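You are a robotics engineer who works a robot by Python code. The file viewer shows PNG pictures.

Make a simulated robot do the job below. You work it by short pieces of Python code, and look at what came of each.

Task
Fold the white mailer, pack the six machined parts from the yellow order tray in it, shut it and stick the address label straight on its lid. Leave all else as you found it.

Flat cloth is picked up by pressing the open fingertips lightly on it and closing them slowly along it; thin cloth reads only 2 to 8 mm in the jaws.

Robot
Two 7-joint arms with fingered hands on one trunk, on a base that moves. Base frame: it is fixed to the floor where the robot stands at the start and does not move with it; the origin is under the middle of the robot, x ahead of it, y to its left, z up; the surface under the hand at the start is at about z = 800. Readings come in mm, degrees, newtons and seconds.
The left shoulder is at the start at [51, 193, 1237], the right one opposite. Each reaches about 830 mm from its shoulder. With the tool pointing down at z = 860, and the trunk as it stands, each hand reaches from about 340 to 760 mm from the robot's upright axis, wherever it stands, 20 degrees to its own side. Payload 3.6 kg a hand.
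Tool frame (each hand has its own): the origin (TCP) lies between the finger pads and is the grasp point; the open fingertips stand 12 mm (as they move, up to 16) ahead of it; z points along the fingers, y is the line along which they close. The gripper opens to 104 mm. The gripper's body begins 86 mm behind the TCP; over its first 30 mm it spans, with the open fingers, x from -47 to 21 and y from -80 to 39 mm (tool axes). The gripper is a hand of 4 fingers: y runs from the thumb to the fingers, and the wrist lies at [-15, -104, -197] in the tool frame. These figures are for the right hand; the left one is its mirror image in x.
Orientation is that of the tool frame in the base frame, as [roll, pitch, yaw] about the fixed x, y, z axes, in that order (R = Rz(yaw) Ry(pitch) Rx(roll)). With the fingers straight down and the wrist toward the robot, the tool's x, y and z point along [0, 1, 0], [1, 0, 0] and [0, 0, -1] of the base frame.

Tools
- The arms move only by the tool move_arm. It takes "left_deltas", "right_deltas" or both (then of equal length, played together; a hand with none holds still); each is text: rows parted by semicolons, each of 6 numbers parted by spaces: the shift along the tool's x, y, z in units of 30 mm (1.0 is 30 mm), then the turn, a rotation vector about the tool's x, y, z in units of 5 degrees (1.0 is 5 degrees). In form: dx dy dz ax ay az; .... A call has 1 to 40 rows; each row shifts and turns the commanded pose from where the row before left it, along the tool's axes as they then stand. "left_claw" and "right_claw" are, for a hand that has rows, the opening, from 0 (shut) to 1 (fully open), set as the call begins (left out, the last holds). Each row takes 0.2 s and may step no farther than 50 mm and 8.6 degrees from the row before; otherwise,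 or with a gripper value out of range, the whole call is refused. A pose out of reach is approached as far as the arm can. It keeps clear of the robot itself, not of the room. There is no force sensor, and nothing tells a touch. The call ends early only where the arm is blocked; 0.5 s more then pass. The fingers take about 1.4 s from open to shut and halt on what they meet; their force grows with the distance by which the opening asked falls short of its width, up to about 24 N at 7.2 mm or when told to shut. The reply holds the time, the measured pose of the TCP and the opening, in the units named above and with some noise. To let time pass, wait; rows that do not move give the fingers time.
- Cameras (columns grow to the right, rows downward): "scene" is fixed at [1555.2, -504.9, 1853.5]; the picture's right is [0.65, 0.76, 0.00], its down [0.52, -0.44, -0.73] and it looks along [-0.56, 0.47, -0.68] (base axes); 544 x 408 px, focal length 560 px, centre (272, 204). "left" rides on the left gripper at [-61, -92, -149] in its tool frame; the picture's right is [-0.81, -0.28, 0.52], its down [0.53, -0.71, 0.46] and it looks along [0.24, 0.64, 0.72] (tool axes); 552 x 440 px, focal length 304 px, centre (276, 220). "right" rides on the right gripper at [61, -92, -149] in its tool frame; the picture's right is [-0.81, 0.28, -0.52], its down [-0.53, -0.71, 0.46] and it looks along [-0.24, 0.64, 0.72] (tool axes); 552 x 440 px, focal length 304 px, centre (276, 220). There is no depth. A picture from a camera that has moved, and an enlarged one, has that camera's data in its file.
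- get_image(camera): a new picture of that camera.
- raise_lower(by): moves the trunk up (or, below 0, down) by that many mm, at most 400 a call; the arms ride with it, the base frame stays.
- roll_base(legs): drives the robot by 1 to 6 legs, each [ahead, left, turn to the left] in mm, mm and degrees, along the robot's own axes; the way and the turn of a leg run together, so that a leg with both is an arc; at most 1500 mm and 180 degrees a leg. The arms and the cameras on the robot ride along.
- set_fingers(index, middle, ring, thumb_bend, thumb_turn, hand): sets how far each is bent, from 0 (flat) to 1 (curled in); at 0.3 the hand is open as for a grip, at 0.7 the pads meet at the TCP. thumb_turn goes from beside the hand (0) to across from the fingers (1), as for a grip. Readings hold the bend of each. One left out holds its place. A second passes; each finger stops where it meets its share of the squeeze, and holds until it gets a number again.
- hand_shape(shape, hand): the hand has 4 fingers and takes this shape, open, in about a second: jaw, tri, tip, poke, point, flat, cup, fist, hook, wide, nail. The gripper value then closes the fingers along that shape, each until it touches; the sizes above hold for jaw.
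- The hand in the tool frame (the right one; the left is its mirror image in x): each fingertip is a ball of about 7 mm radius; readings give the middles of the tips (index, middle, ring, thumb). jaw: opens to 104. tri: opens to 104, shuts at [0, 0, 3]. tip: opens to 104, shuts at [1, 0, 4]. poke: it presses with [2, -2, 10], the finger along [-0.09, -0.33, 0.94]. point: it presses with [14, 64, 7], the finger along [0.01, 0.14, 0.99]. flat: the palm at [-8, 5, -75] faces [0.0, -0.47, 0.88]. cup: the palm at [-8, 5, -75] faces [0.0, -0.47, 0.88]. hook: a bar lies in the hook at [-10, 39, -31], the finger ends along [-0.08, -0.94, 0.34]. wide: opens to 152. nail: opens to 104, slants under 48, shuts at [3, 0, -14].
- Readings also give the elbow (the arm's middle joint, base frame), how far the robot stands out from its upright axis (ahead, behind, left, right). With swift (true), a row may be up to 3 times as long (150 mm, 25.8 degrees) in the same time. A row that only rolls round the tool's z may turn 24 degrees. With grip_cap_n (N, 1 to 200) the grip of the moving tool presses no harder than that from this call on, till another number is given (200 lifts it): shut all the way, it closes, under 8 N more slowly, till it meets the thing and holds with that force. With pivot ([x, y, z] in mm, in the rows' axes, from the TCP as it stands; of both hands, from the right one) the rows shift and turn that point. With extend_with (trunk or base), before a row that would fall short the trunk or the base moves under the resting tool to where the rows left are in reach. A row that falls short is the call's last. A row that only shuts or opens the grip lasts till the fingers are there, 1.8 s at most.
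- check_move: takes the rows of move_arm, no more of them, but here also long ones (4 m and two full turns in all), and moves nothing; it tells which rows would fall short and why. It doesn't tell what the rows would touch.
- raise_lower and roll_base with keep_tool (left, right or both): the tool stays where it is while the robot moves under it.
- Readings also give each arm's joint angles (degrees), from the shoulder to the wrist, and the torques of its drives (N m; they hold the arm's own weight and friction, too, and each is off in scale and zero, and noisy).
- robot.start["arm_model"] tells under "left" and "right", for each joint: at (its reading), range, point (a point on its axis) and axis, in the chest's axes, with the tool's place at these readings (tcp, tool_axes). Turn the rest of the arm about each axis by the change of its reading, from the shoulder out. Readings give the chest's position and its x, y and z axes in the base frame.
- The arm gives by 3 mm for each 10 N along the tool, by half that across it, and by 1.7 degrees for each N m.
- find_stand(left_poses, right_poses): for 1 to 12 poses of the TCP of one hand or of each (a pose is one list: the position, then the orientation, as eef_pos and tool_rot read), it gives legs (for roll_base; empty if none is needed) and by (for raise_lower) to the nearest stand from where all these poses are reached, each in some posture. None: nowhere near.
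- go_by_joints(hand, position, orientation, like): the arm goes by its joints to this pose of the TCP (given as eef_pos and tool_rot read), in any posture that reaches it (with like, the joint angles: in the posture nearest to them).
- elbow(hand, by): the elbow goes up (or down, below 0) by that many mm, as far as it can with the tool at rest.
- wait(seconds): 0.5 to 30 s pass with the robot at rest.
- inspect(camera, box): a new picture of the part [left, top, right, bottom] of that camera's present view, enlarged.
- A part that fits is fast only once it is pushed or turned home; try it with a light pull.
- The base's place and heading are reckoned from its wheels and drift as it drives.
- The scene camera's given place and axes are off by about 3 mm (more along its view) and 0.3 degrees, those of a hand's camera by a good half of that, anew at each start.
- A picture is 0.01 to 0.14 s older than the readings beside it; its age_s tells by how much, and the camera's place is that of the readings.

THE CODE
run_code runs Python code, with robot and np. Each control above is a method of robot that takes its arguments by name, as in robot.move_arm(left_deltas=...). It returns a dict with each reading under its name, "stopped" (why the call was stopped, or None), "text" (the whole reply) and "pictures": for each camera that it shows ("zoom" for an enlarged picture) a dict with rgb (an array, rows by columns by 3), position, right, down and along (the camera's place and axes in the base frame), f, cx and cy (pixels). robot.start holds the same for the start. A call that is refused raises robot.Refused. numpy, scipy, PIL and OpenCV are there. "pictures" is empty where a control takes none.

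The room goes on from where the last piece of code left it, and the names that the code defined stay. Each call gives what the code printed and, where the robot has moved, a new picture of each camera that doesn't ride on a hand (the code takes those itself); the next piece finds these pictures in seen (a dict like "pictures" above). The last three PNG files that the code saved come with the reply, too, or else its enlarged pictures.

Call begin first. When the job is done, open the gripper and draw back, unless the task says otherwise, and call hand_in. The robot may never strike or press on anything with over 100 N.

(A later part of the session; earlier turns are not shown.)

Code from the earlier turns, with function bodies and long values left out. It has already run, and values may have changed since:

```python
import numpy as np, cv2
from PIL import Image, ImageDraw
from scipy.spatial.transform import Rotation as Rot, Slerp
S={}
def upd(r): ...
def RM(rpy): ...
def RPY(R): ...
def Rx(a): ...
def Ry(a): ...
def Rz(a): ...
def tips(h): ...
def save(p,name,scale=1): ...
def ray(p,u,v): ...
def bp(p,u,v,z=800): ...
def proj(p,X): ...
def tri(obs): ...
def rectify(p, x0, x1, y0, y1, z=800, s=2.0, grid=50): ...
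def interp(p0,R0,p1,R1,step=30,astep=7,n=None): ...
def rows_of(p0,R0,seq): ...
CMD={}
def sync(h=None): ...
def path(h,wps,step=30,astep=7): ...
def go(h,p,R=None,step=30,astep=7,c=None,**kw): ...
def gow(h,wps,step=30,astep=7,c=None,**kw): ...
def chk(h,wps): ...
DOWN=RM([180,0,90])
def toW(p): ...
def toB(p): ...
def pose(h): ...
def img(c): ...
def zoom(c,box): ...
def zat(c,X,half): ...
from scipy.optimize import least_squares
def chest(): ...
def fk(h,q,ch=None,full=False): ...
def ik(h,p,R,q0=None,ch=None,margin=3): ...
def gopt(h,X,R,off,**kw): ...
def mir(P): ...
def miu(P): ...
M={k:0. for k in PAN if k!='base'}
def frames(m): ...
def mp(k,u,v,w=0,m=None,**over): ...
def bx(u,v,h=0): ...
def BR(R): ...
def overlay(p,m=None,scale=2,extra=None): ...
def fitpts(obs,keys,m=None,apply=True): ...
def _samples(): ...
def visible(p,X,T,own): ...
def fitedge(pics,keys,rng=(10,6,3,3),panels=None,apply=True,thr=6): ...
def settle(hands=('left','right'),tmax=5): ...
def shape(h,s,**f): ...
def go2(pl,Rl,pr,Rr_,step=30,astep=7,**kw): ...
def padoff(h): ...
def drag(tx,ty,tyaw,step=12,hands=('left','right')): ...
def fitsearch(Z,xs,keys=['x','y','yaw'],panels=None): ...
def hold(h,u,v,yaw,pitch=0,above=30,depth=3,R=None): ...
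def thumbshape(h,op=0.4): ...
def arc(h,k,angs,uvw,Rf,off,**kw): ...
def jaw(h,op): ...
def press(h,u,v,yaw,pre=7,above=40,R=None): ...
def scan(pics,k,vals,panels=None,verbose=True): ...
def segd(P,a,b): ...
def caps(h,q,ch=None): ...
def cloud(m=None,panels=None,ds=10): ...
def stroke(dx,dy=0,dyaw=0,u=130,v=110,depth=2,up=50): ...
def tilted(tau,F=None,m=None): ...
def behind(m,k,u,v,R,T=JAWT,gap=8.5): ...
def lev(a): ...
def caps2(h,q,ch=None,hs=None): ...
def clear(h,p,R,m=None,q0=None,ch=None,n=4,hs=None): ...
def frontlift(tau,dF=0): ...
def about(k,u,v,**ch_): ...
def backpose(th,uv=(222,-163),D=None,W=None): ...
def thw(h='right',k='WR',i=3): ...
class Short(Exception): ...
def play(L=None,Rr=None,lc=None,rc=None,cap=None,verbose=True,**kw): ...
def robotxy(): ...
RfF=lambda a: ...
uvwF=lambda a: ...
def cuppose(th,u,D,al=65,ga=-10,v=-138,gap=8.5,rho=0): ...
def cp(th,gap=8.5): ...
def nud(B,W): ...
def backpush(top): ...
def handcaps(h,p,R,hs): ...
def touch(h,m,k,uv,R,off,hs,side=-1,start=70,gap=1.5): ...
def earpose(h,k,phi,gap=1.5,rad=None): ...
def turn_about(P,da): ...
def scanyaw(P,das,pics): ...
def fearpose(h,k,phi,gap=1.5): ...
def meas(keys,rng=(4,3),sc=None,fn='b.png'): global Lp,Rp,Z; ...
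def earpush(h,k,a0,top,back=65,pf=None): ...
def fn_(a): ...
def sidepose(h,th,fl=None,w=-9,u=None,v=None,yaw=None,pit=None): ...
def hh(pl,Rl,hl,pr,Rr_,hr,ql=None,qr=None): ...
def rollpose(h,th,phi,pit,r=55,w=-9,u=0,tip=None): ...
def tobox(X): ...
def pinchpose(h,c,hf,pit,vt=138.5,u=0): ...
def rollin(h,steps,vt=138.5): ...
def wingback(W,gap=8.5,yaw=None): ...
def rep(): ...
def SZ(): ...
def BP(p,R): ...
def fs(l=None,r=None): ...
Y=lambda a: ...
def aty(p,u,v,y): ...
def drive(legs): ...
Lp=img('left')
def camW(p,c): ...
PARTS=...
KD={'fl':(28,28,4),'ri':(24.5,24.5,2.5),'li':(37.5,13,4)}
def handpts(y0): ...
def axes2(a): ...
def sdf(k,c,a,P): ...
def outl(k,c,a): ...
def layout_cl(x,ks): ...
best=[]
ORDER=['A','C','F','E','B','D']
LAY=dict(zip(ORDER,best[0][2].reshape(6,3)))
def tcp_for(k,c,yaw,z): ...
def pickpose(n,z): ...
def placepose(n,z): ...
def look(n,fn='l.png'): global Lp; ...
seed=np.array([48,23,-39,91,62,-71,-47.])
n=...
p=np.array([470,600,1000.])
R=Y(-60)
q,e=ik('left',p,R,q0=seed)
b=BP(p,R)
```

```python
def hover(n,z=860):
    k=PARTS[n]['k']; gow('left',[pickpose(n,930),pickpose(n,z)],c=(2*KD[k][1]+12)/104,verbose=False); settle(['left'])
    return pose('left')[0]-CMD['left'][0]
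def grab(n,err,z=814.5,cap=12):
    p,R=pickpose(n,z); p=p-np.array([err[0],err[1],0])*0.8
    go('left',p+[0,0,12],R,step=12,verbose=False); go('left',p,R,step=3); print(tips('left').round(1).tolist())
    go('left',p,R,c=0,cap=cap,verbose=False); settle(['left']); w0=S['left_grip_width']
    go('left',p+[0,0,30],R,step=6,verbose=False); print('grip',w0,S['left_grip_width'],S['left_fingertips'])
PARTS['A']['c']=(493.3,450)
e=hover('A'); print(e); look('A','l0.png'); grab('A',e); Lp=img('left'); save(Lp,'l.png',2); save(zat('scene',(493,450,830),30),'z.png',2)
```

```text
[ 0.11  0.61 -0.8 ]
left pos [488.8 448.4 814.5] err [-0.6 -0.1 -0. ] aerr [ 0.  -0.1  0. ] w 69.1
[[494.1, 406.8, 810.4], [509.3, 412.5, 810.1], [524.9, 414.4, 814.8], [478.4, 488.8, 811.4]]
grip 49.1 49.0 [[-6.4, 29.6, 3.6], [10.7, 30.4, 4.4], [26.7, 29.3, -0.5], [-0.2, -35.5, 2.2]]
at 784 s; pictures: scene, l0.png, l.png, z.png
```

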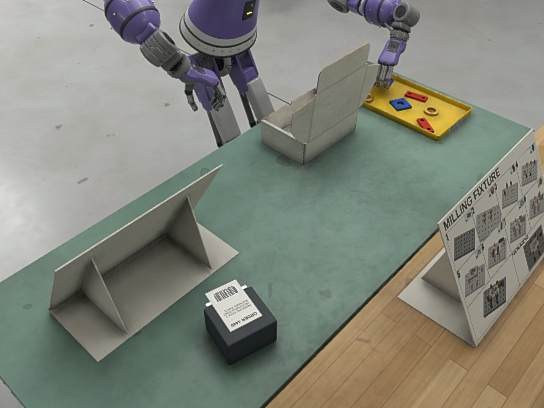

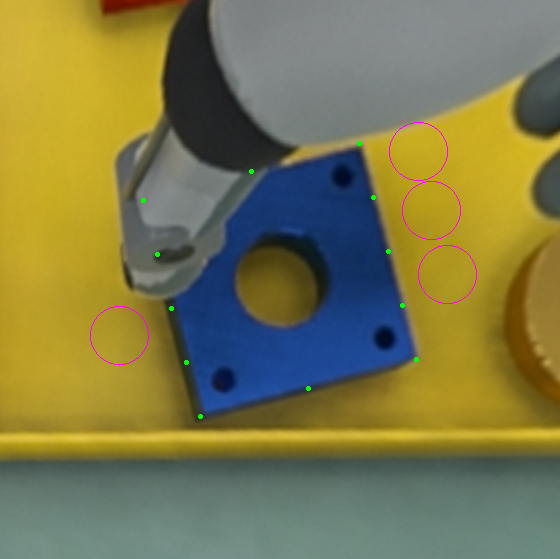

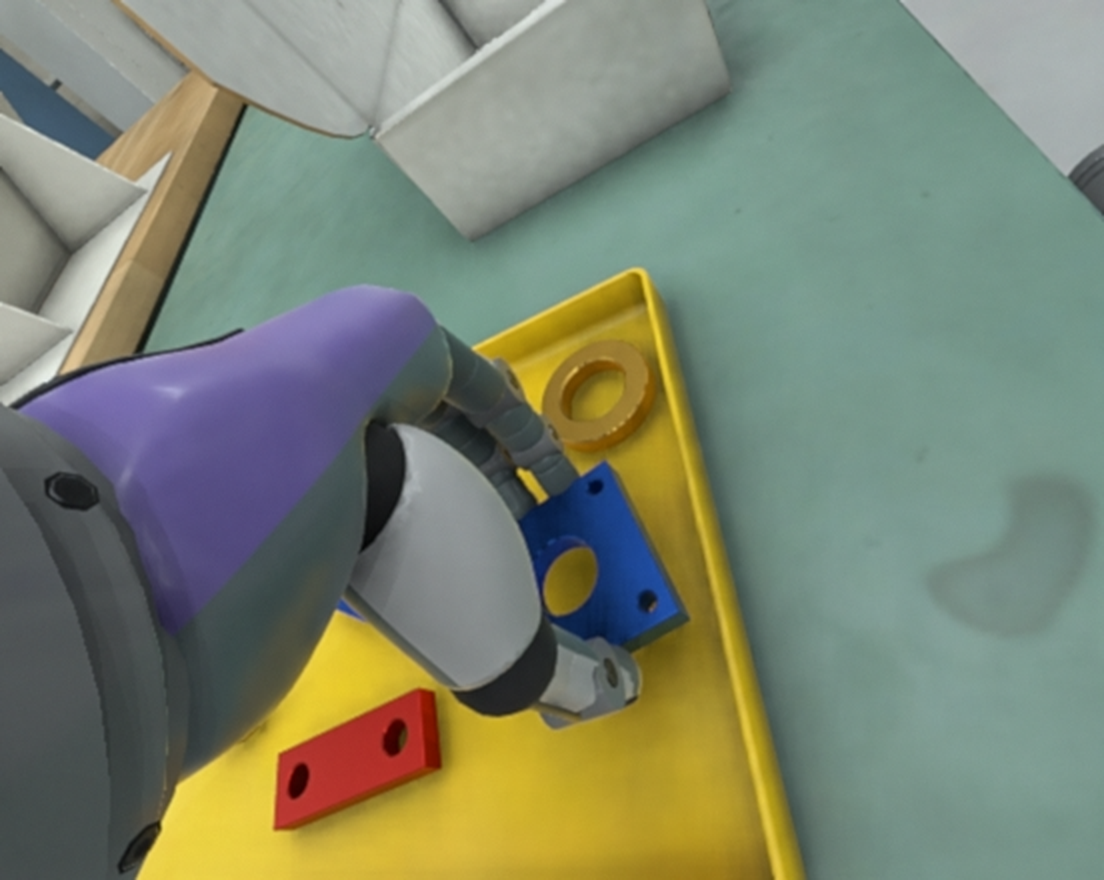

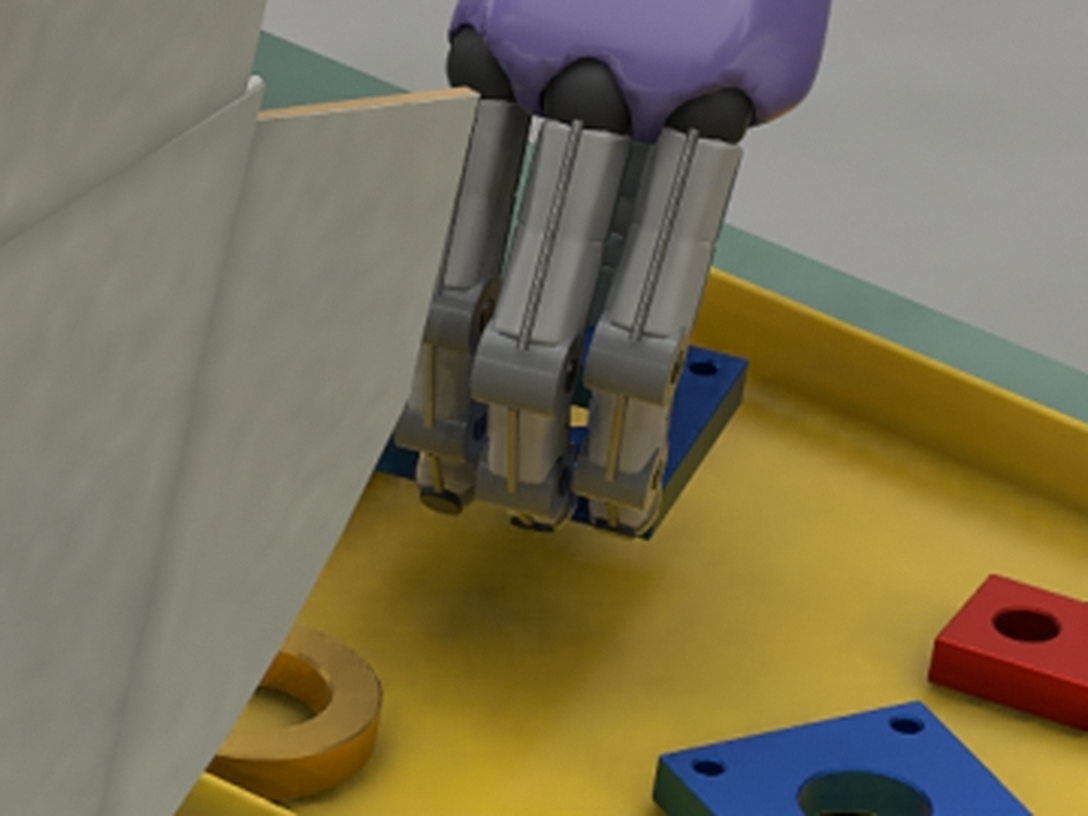

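```python
def carry(n,via=(470,320)):
    p,R=CMD['left']; p1,R1=placepose(n,940)
    Rm=Rot.from_matrix([R,R1]).mean().as_matrix()
    wps=[(np.array([p[0],p[1],930.]),R),(np.array([via[0],via[1],940.]),Rm),(np.array([min(p1[0],475),max(p1[1],170),940.]),R1),(p1,R1)]
    t=chk('left',wps); print(t[:22]); assert 'every row' in t, t
    gow('left',wps,step=22,astep=6,verbose=False); print('w',S['left_grip_width'],S['left_joint angles'])
    return pose('left')[0]-CMD['left'][0]
def put(n,err,z=815.0,extra=5):
    k=PARTS[n]['k']; F=np.array(S['left_fingertips']); yc=(F[:2,1].mean()+F[3,1])/2
    p,R=placepose(n,z); p=p-np.array([err[0],err[1],0])*0.8-R[:,1]*yc*0.5
    go('left',p+[0,0,14],R,step=15,verbose=False); go('left',p,R,step=3); w=S['left_grip_width']
    go('left',p,R,c=(2*KD[k][1]+extra)/104,verbose=False); settle(['left']); print(w,S['left_fingertips'])
    go('left',p+[0,0,20],R,step=6,verbose=False); go('left',p+[0,0,125],R,step=25,verbose=False)
def boxview(fn='l.png',cam='left'):
    p=img(cam); a=rectify(p,M['x']-100,M['x']+100,M['y']-140,M['y']+140,z=812.5,s=3,grid=0); d=ImageDraw.Draw(a)
    f=lambda X:((M['y']+140-X[1])*3,(M['x']+100-X[0])*3)
    for n in ORDER:
        u,v,an=LAY[n]
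        for X in outl(PARTS[n]['k'],bx(u,v)[:2],an+M['yaw']): x,y=f(X); d.ellipse([x-1.5,y-1.5,x+1.5,y+1.5],fill=(0,200,0))
    d.line([f(bx(u,v)) for u,v in((-83.5,-118.5),(83.5,-118.5),(83.5,118.5),(-83.5,118.5),(-83.5,-118.5))],fill=(255,0,0))
    a.save(fn); return p
e=carry('A'); print(e); put('A',e); Lp=boxview(); save(Lp,'l0.png',2)
```

```text
every row is in reach

w 48.1 [61.4, 4.1, -52.2, 102.2, 50.9, -85.2, -16.9]
[ 0.7  -0.51 -1.9 ]
left pos [433.   53.7 815. ] err [-1.4 -1.1 -0. ] aerr [-0.2  0.1  0.3] w 48.2
48.2 [[-5.7, 34.2, 4.2], [10.8, 32.9, 3.6], [27.1, 32.0, -0.1], [0.7, -36.2, 2.8]]
at 799 s; pictures: scene, l.png, l0.png
```

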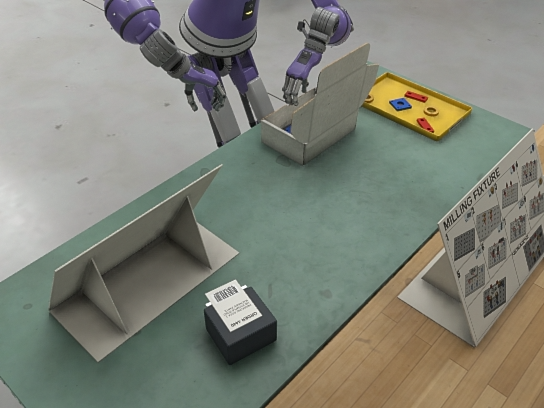

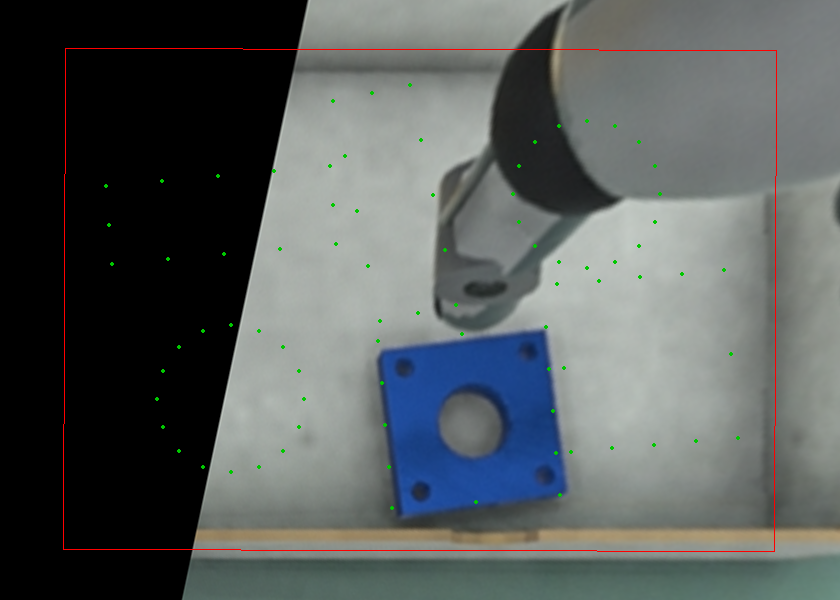

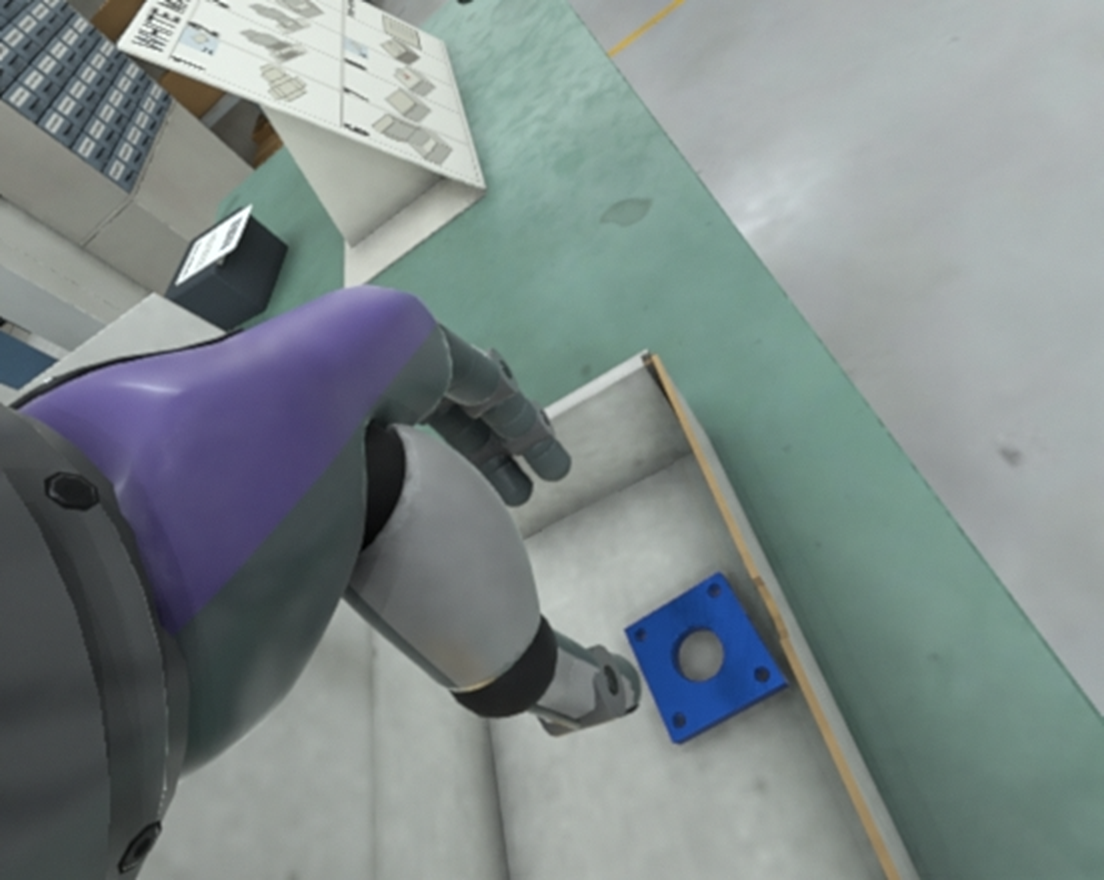

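```python
def back(n,via=(470,320)):
    p,R=CMD['left']; p1,R1=pickpose(n,940); Rm=Rot.from_matrix([R,R1]).mean().as_matrix()
    wps=[(np.array([min(p[0],475),max(p[1],170),940.]),R),(np.array([via[0],via[1],940.]),Rm),(np.array([max(via[0],p1[0]-60),max(p1[1],380),940.]),R1),(p1,R1)]
    t=chk('left',wps); assert 'every row' in t, t
    gow('left',wps,step=30,verbose=False)
back('C'); e=hover('C'); print(e); look('C','l0.png'); grab('C',e); Lp=img('left'); save(Lp,'l.png',2); save(zat('scene',(605,487,830),30),'z.png',2)
```

```text
[-0.62 -0.49 -0.6 ]
left pos [601.5 486.2 815.9] err [-0.5 -1.   1.4] aerr [-0.2 -0.  -0.1] w 38.6
[[599.9, 459.8, 812.5], [616.9, 462.5, 811.8], [633.1, 464.8, 816.3], [595.3, 512.2, 812.6]]
grip 20.0 19.8 [[-5.8, 16.3, 4.0], [10.4, 13.5, 3.7], [28.5, 13.3, 0.6], [-1.1, -23.1, 2.8]]
at 813 s; pictures: scene, l0.png, l.png, z.png
```

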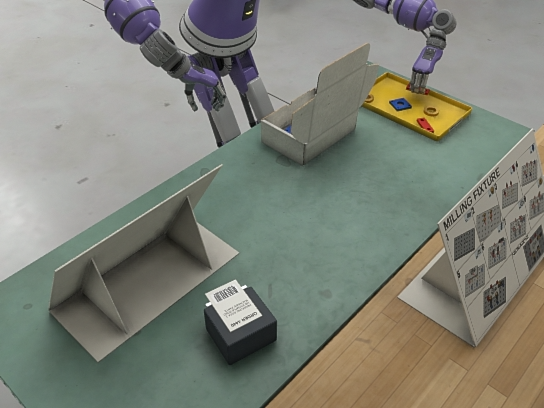

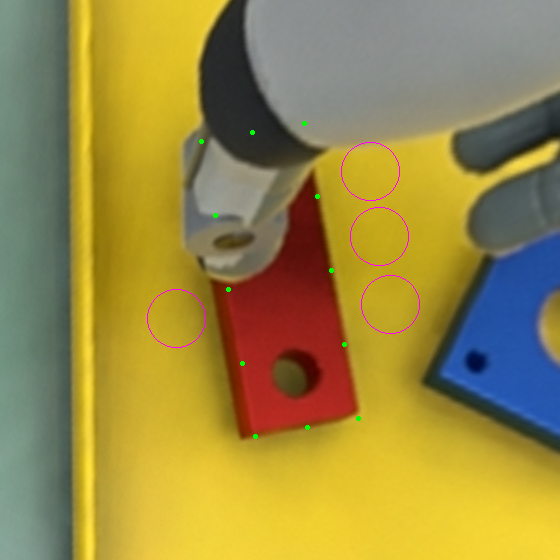

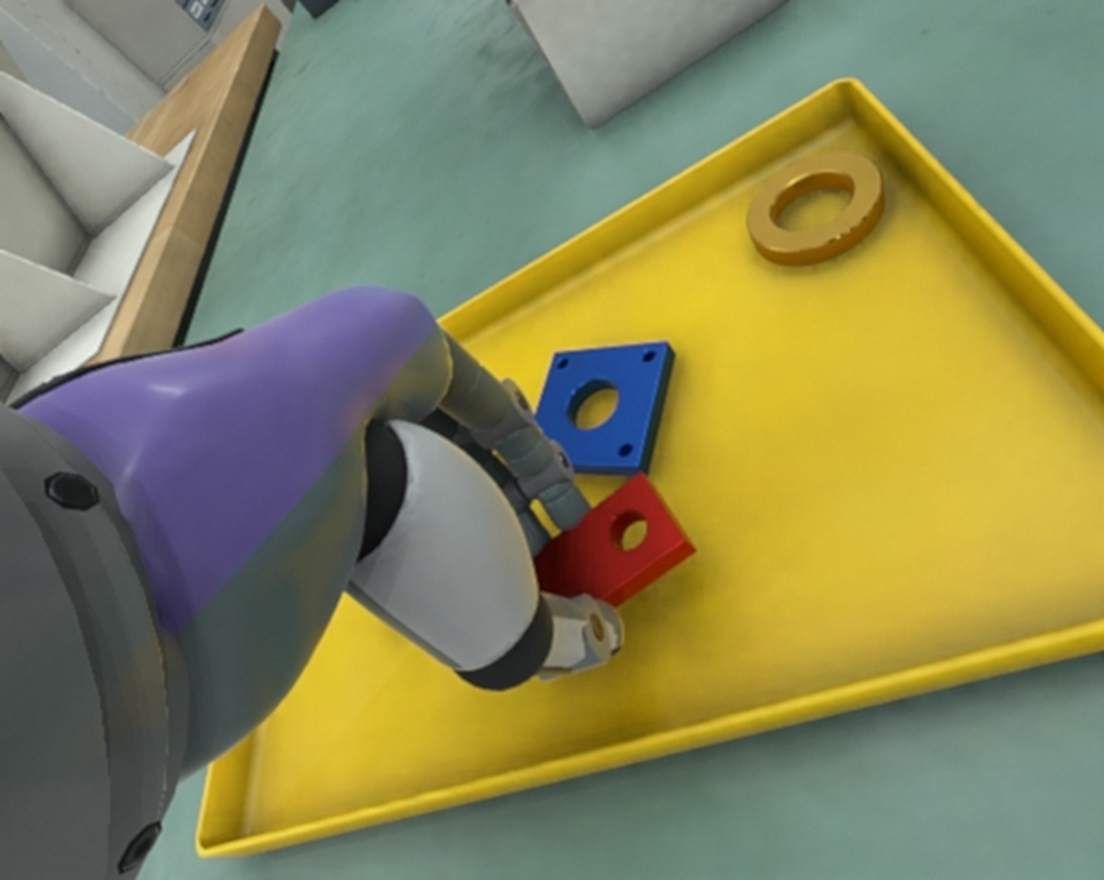

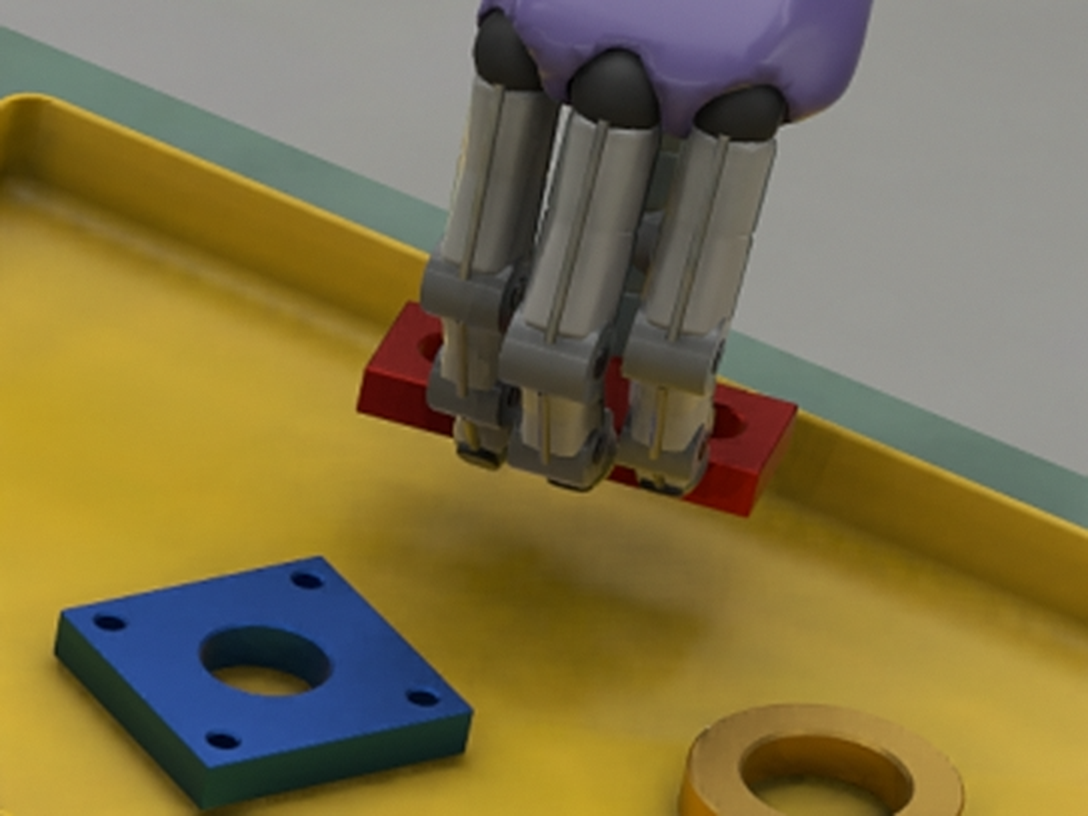

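```python
LAY['C'][0]+=1
e=carry('C',via=(480,350)); print(e); put('C',e,z=815.5); Lp=boxview('b.png')
back('F'); e=hover('F'); print(e); look('F','l0.png')
```

```text
every row is in reach

w 18.6 [67.5, 6.8, -50.5, 91.7, 54.4, -79.4, -18.8]
[ 0.41  0.27 -1.8 ]
left pos [508.7  79.6 815.5] err [ 1.1  1.1 -0. ] aerr [ 0.2 -0.1  0.1] w 18.9
18.9 [[-5.9, 20.1, 3.9], [11.9, 19.9, 3.4], [26.8, 16.2, 0.8], [-0.3, -21.9, 2.9]]
[ 0.58  1.14 -2.9 ]
at 834 s; pictures: scene, b.png, l0.png
```

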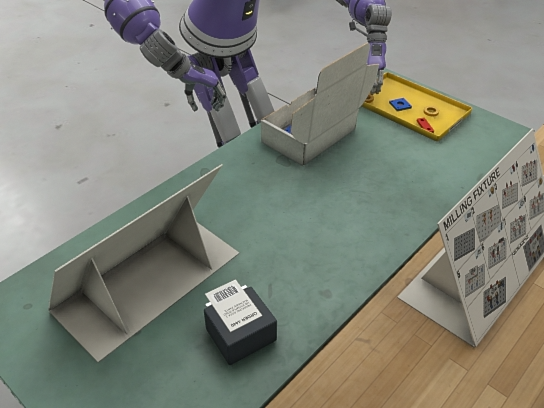

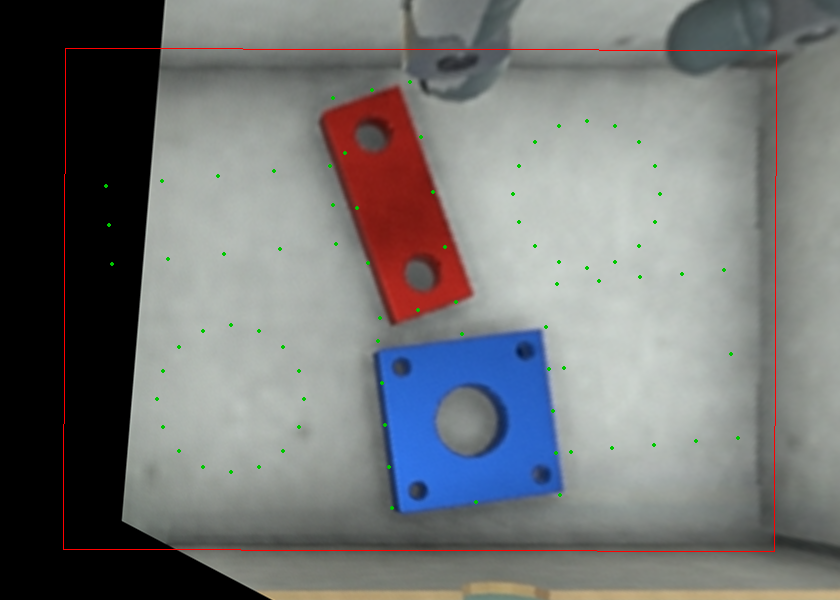

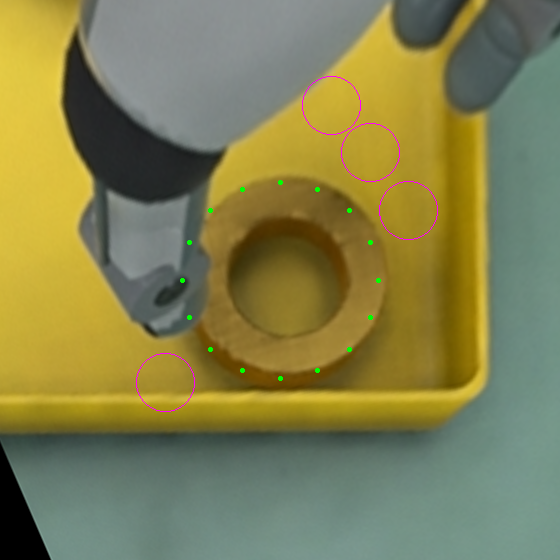

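```python
LAY['A'][:]=[-40.5,-16.5,-83]; LAY['C'][:]=[32,7,-71.5]
R=Rz(-35)@Ry(-17)@DOWN; th=np.array(S['left_fingertips'][3])
P=lambda x,y,z:(np.array([x,y,z])-R@th,R)
gow('left',[P(488.5,364,850),P(488.5,364,828)],step=10,verbose=False); t=tips('left')[3]; print(t)
d=np.array([488.5,364])-t[:2]
gow('left',[P(488.5+d[0],364+d[1],812)],step=3); print(tips('left').round(1).tolist())
gow('left',[P(517+d[0],392+d[1],812)],step=4); print(tips('left')[3])
gow('left',[P(514+d[0],389+d[1],812),P(514+d[0],389+d[1],845)],step=5,verbose=False)
PARTS['F'].update(c=(511,386.5),yaw=-66)
gow('left',[pickpose('F',862)],verbose=False); e=pose('left')[0]-CMD['left'][0]; look('F','l0.png'); print(e)
```

```text
[490.08 364.28 827.27]
left pos [514.7 343.1 827. ] err [-1.1 -0.3  0.4] aerr [0.  0.2 0.1] w 59.3
[[540.7, 317.5, 833.7], [552.3, 330.6, 833.8], [560.1, 343.7, 837.2], [485.7, 363.4, 812.5]]
left pos [543.  372.2 827.1] err [-1.2  0.8  0.5] aerr [0.2 0.5 0.3] w 60.3
[513.96 392.4  812.76]
[-0.26  0.73  0.4 ]
at 844 s; pictures: scene, l0.png
```

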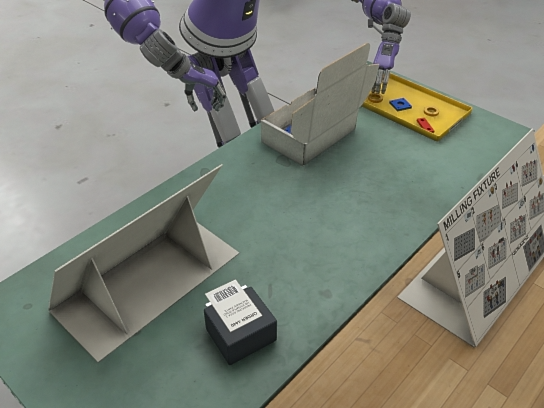

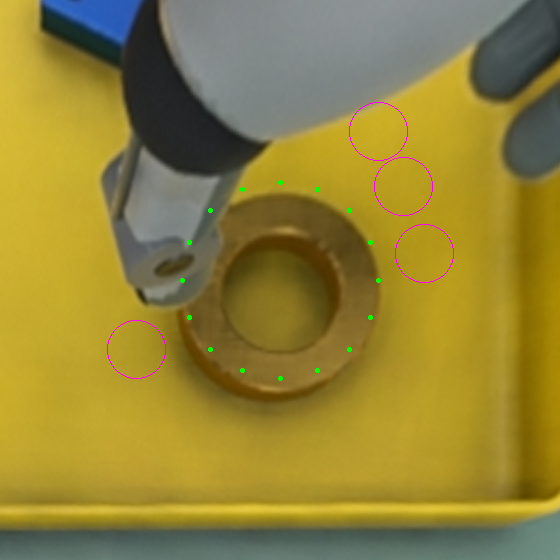

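```python
KD['ri']=(24.5,24.5,3.5); PARTS['F'].update(c=(508,386.3))
grab('F',e,z=814.3); Lp=img('left'); save(Lp,'l.png',2); save(zat('scene',(508,386,830),30),'z.png',2)
```

```text
left pos [505.  383.4 815.2] err [-0.  -0.9  0.9] aerr [-0.  -0.2  0.1] w 59.9
[[514.3, 347.7, 811.2], [530.7, 354.6, 811.9], [544.7, 359.2, 814.5], [490.0, 419.4, 812.0]]
grip 42.3 42.0 [[-5.4, 25.8, 3.7], [10.3, 27.4, 4.0], [26.7, 22.4, 0.1], [-0.1, -29.8, 3.3]]
at 851 s; pictures: scene, l.png, z.png
```

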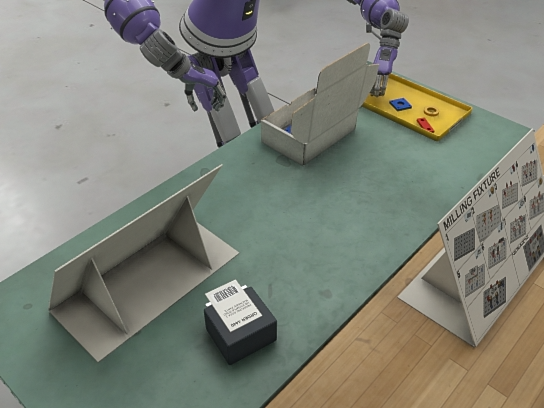

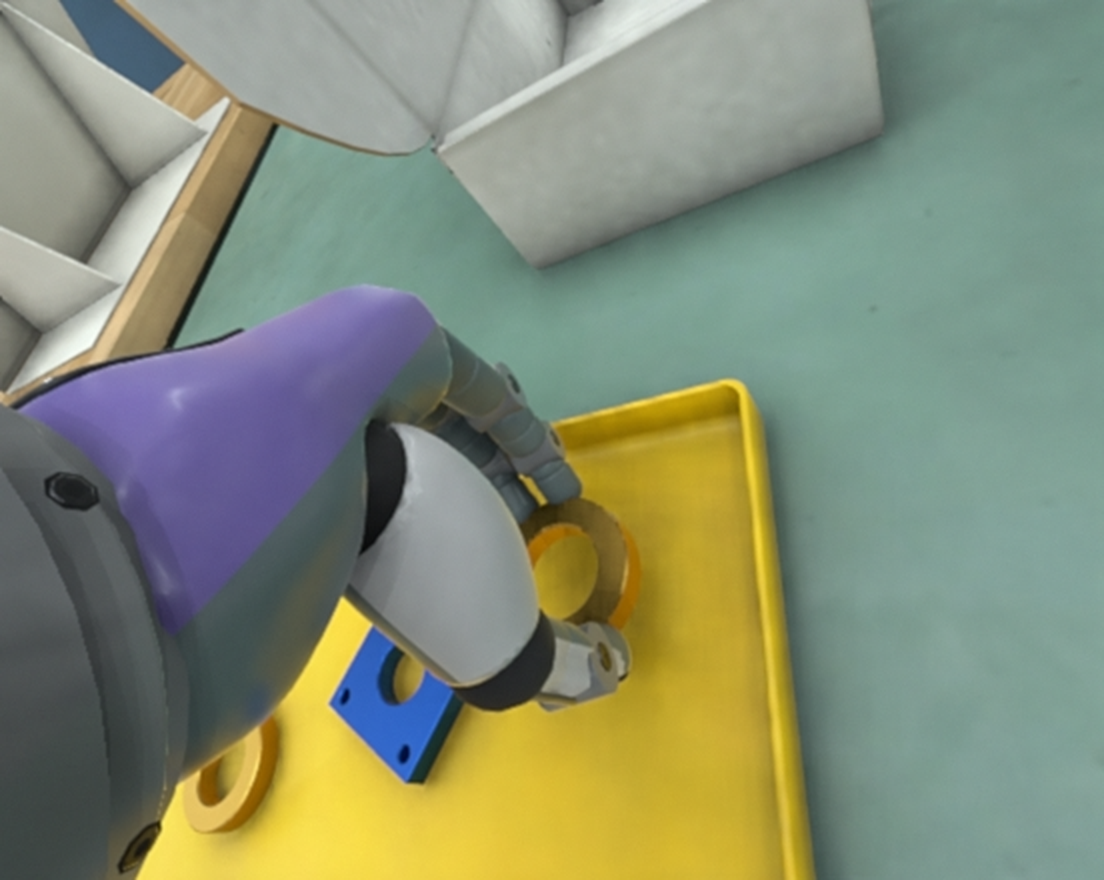

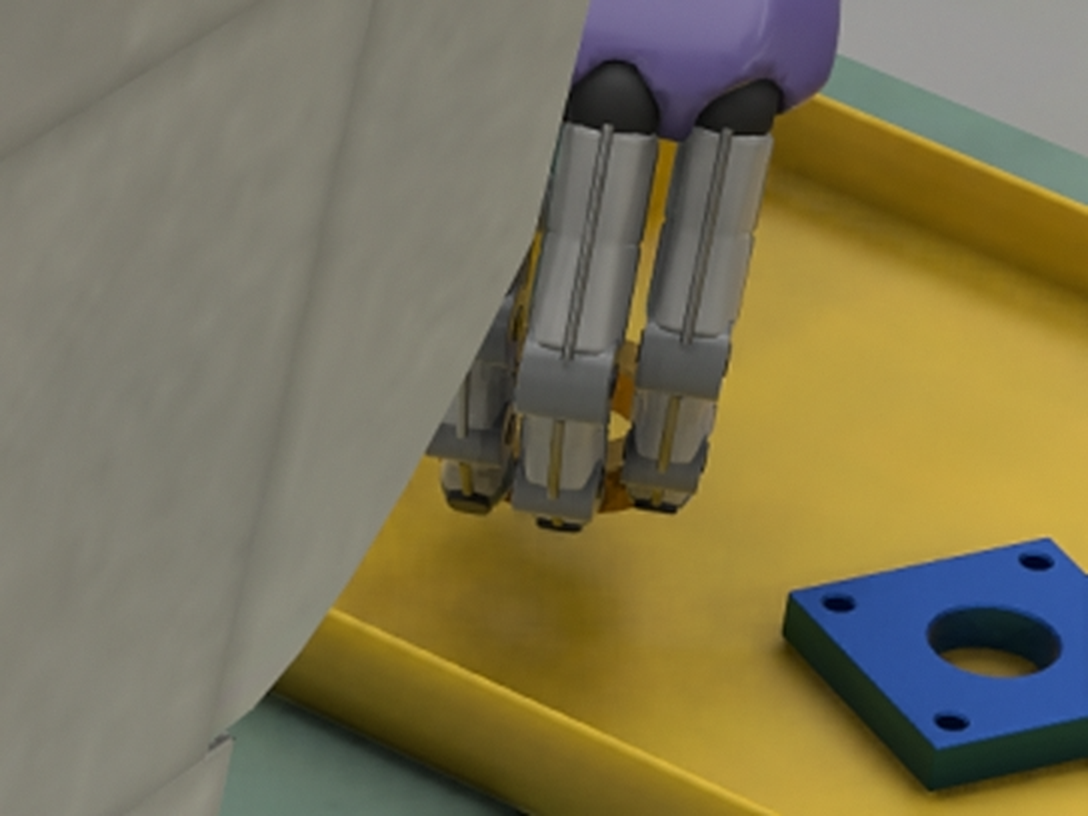

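```python
def relayout(nfixed):
    ks=[PARTS[n]['k'] for n in ORDER]; x=np.concatenate([LAY[n] for n in ORDER]); i0=3*nfixed
    skip=sum(5+2*i for i in range(nfixed))
    f=lambda y:np.r_[np.maximum(6.5-layout_cl(np.r_[x[:i0],y],ks)[skip:],0)**1.5,(y-x[i0:])*0.02]
    s=least_squares(f,x[i0:],max_nfev=40); y=np.r_[x[:i0],s.x]
    print('min clear',layout_cl(y,ks)[skip:].min().round(1),y[i0:].reshape(-1,3).round(0).tolist())
    for n,r in zip(ORDER,y.reshape(6,3)): LAY[n]=r.copy()
relayout(2)
e=carry('F'); print(e); put('F',e,z=815.0,extra=4); Lp=boxview('b.png')
```

```text
min clear 4.5 [[-31.0, 64.0, -65.0], [27.0, 65.0, 21.0], [-20.0, -75.0, 7.0], [35.0, -57.0, -91.0]]
every row is in reach

w 39.7 [59.7, 19.3, -52.5, 117.1, 45.4, -82.2, 3.9]
[ 0.17 -0.7  -0.1 ]
left pos [445.2 135.9 814.5] err [ 0.7  0.3 -0.5] aerr [-0.1 -0.3  0.1] w 39.9
39.9 [[-6.4, 33.8, 4.1], [10.9, 32.6, 3.4], [27.1, 34.9, 1.5], [0.1, -34.6, 2.5]]
at 864 s; pictures: scene, b.png
```

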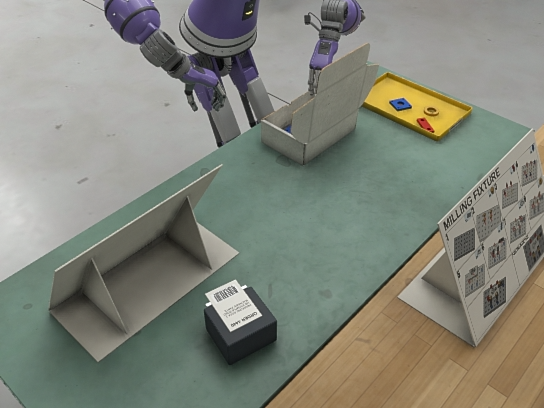

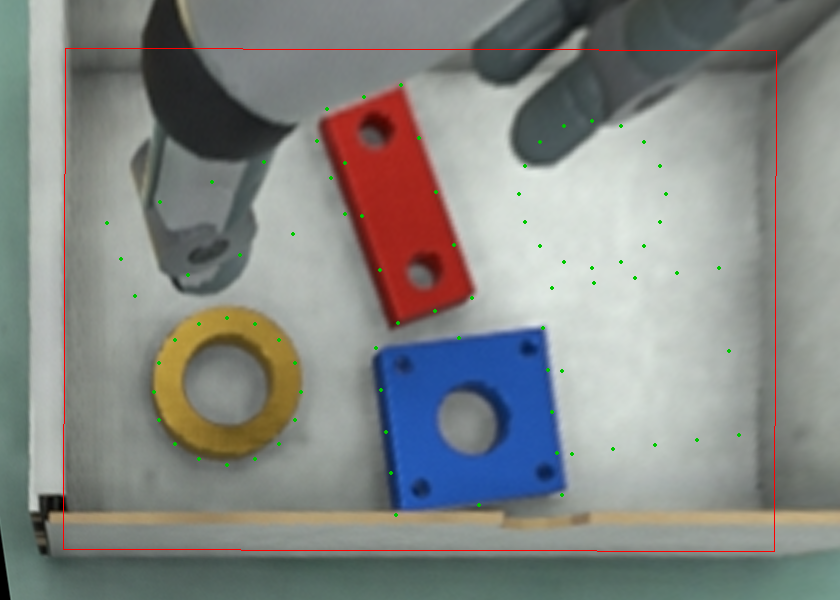

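```python
LAY['F'][:2]=[-27.5,64]
ORDER=['A','C','F','B','D','E']; relayout(3)
back('B'); e=hover('B'); print(e); look('B','l0.png'); grab('B',e); Lp=img('left'); save(Lp,'l.png',2)
```

```text
min clear 3.9 [[-20.0, -75.0, 7.0], [36.0, -57.0, -92.0], [28.0, 64.0, 25.0]]
[ 0.25  0.97 -1.4 ]
left pos [591.1 406.9 815.4] err [-0.4  1.3  0.9] aerr [-0.3 -0.3  0.3] w 67.1
[[624.2, 384.0, 811.9], [632.6, 399.3, 811.6], [640.2, 412.7, 814.9], [554.0, 425.6, 812.7]]
grip 49.6 49.4 [[-6.0, 31.2, 3.9], [10.9, 31.3, 4.1], [28.9, 30.0, -0.2], [-0.3, -35.6, 2.8]]
at 875 s; pictures: scene, l0.png, l.png
```

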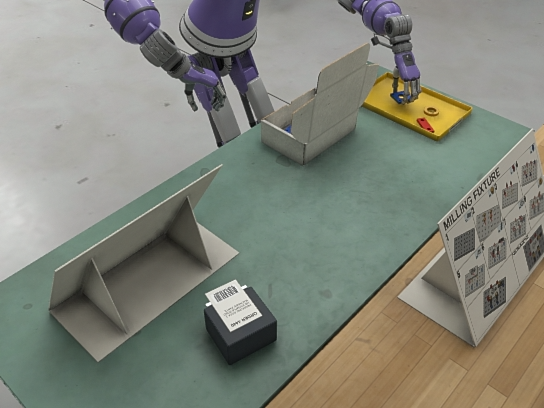

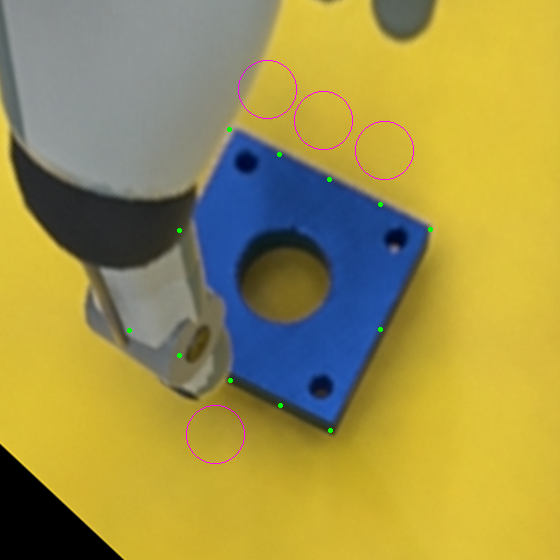

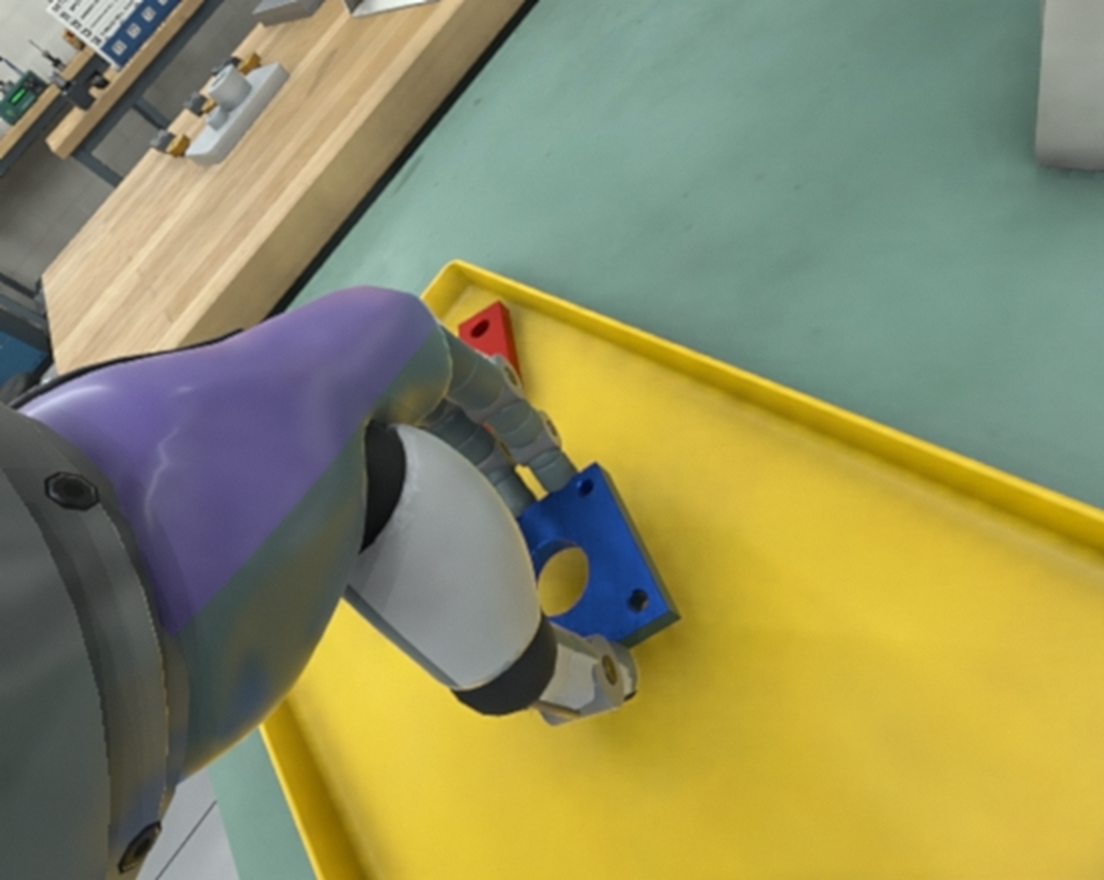

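```python
LAY['B'][:]=[-18.5,-76.5,6.5]
e=carry('B',via=(470,340)); print(e); put('B',e,z=815.3,extra=3); Lp=boxview('b.png'); save(Lp,'l.png',2)
```

```text
every row is in reach

w 48.8 [74.9, -16.3, -77.6, 85.4, 12.9, -108.2, 85.9]
[-0.02 -1.37 -1.6 ]
left pos [461.4  -6.  814.9] err [ 0.7  0.2 -0.4] aerr [ 0.1 -0.1 -0. ] w 48.8
48.8 [[-6.3, 36.7, 4.8], [11.9, 36.3, 3.7], [27.3, 34.0, -0.2], [-0.8, -39.5, 3.1]]
at 890 s; pictures: scene, b.png, l.png
```

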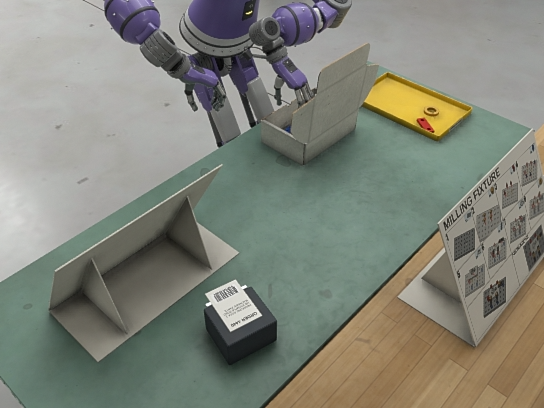

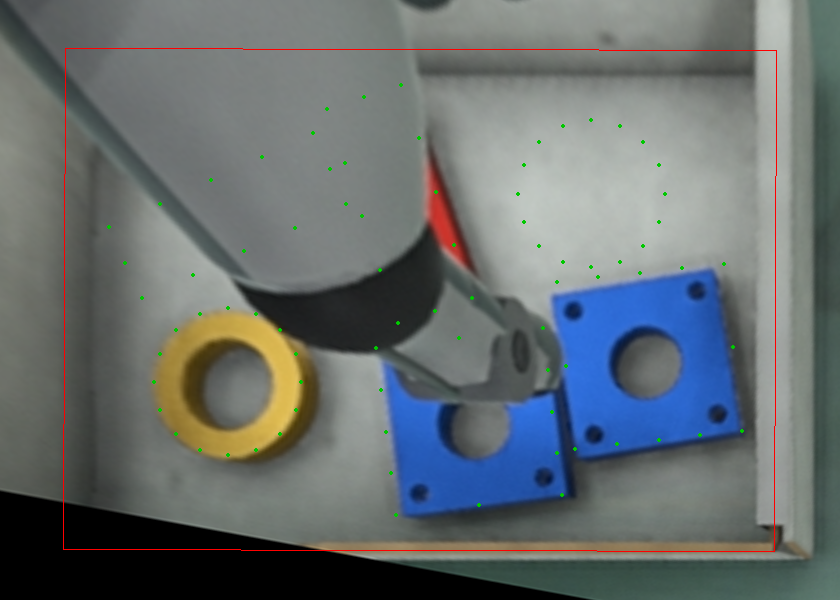

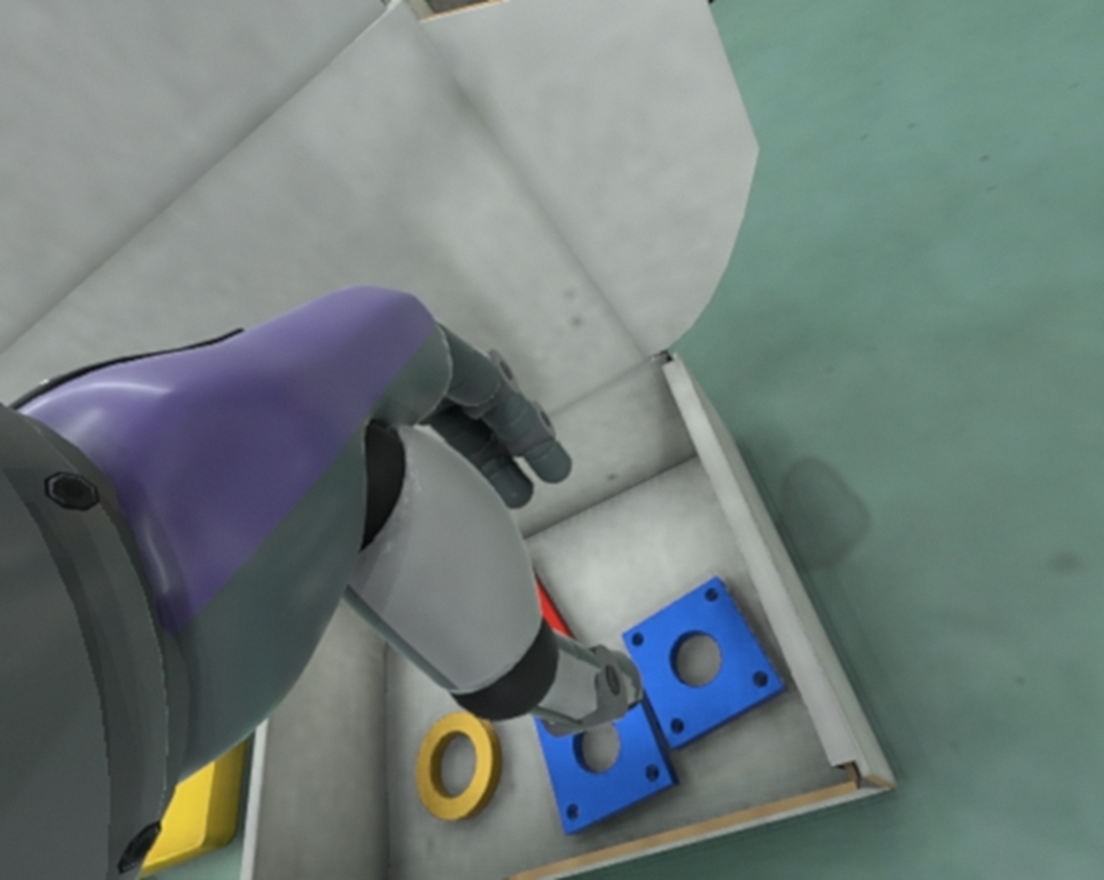

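```python
LAY['B'][:]=[-21,-75.5,8.5]; relayout(4)
PARTS['D']['yaw']=-20
back('D',via=(470,340)); e=hover('D'); print(e); look('D','l0.png'); grab('D',e,z=814.3); Lp=img('left'); save(Lp,'l.png',2)
```

```text
min clear 3.9 [[35.0, -58.0, -90.0], [28.0, 64.0, 25.0]]
[ 0.33  0.24 -0.9 ]
left pos [687.6 443.9 815.7] err [0.1 0.4 1.4] aerr [-0.  -0.3  0.1] w 59.7
[[720.7, 425.8, 810.8], [726.7, 441.3, 812.6], [733.5, 456.9, 814.9], [650.9, 456.8, 812.1]]
grip 41.3 41.0 [[-5.8, 26.0, 4.3], [10.7, 28.6, 4.2], [28.2, 21.5, 0.6], [-0.1, -29.4, 4.1]]
at 903 s; pictures: scene, l0.png, l.png
```

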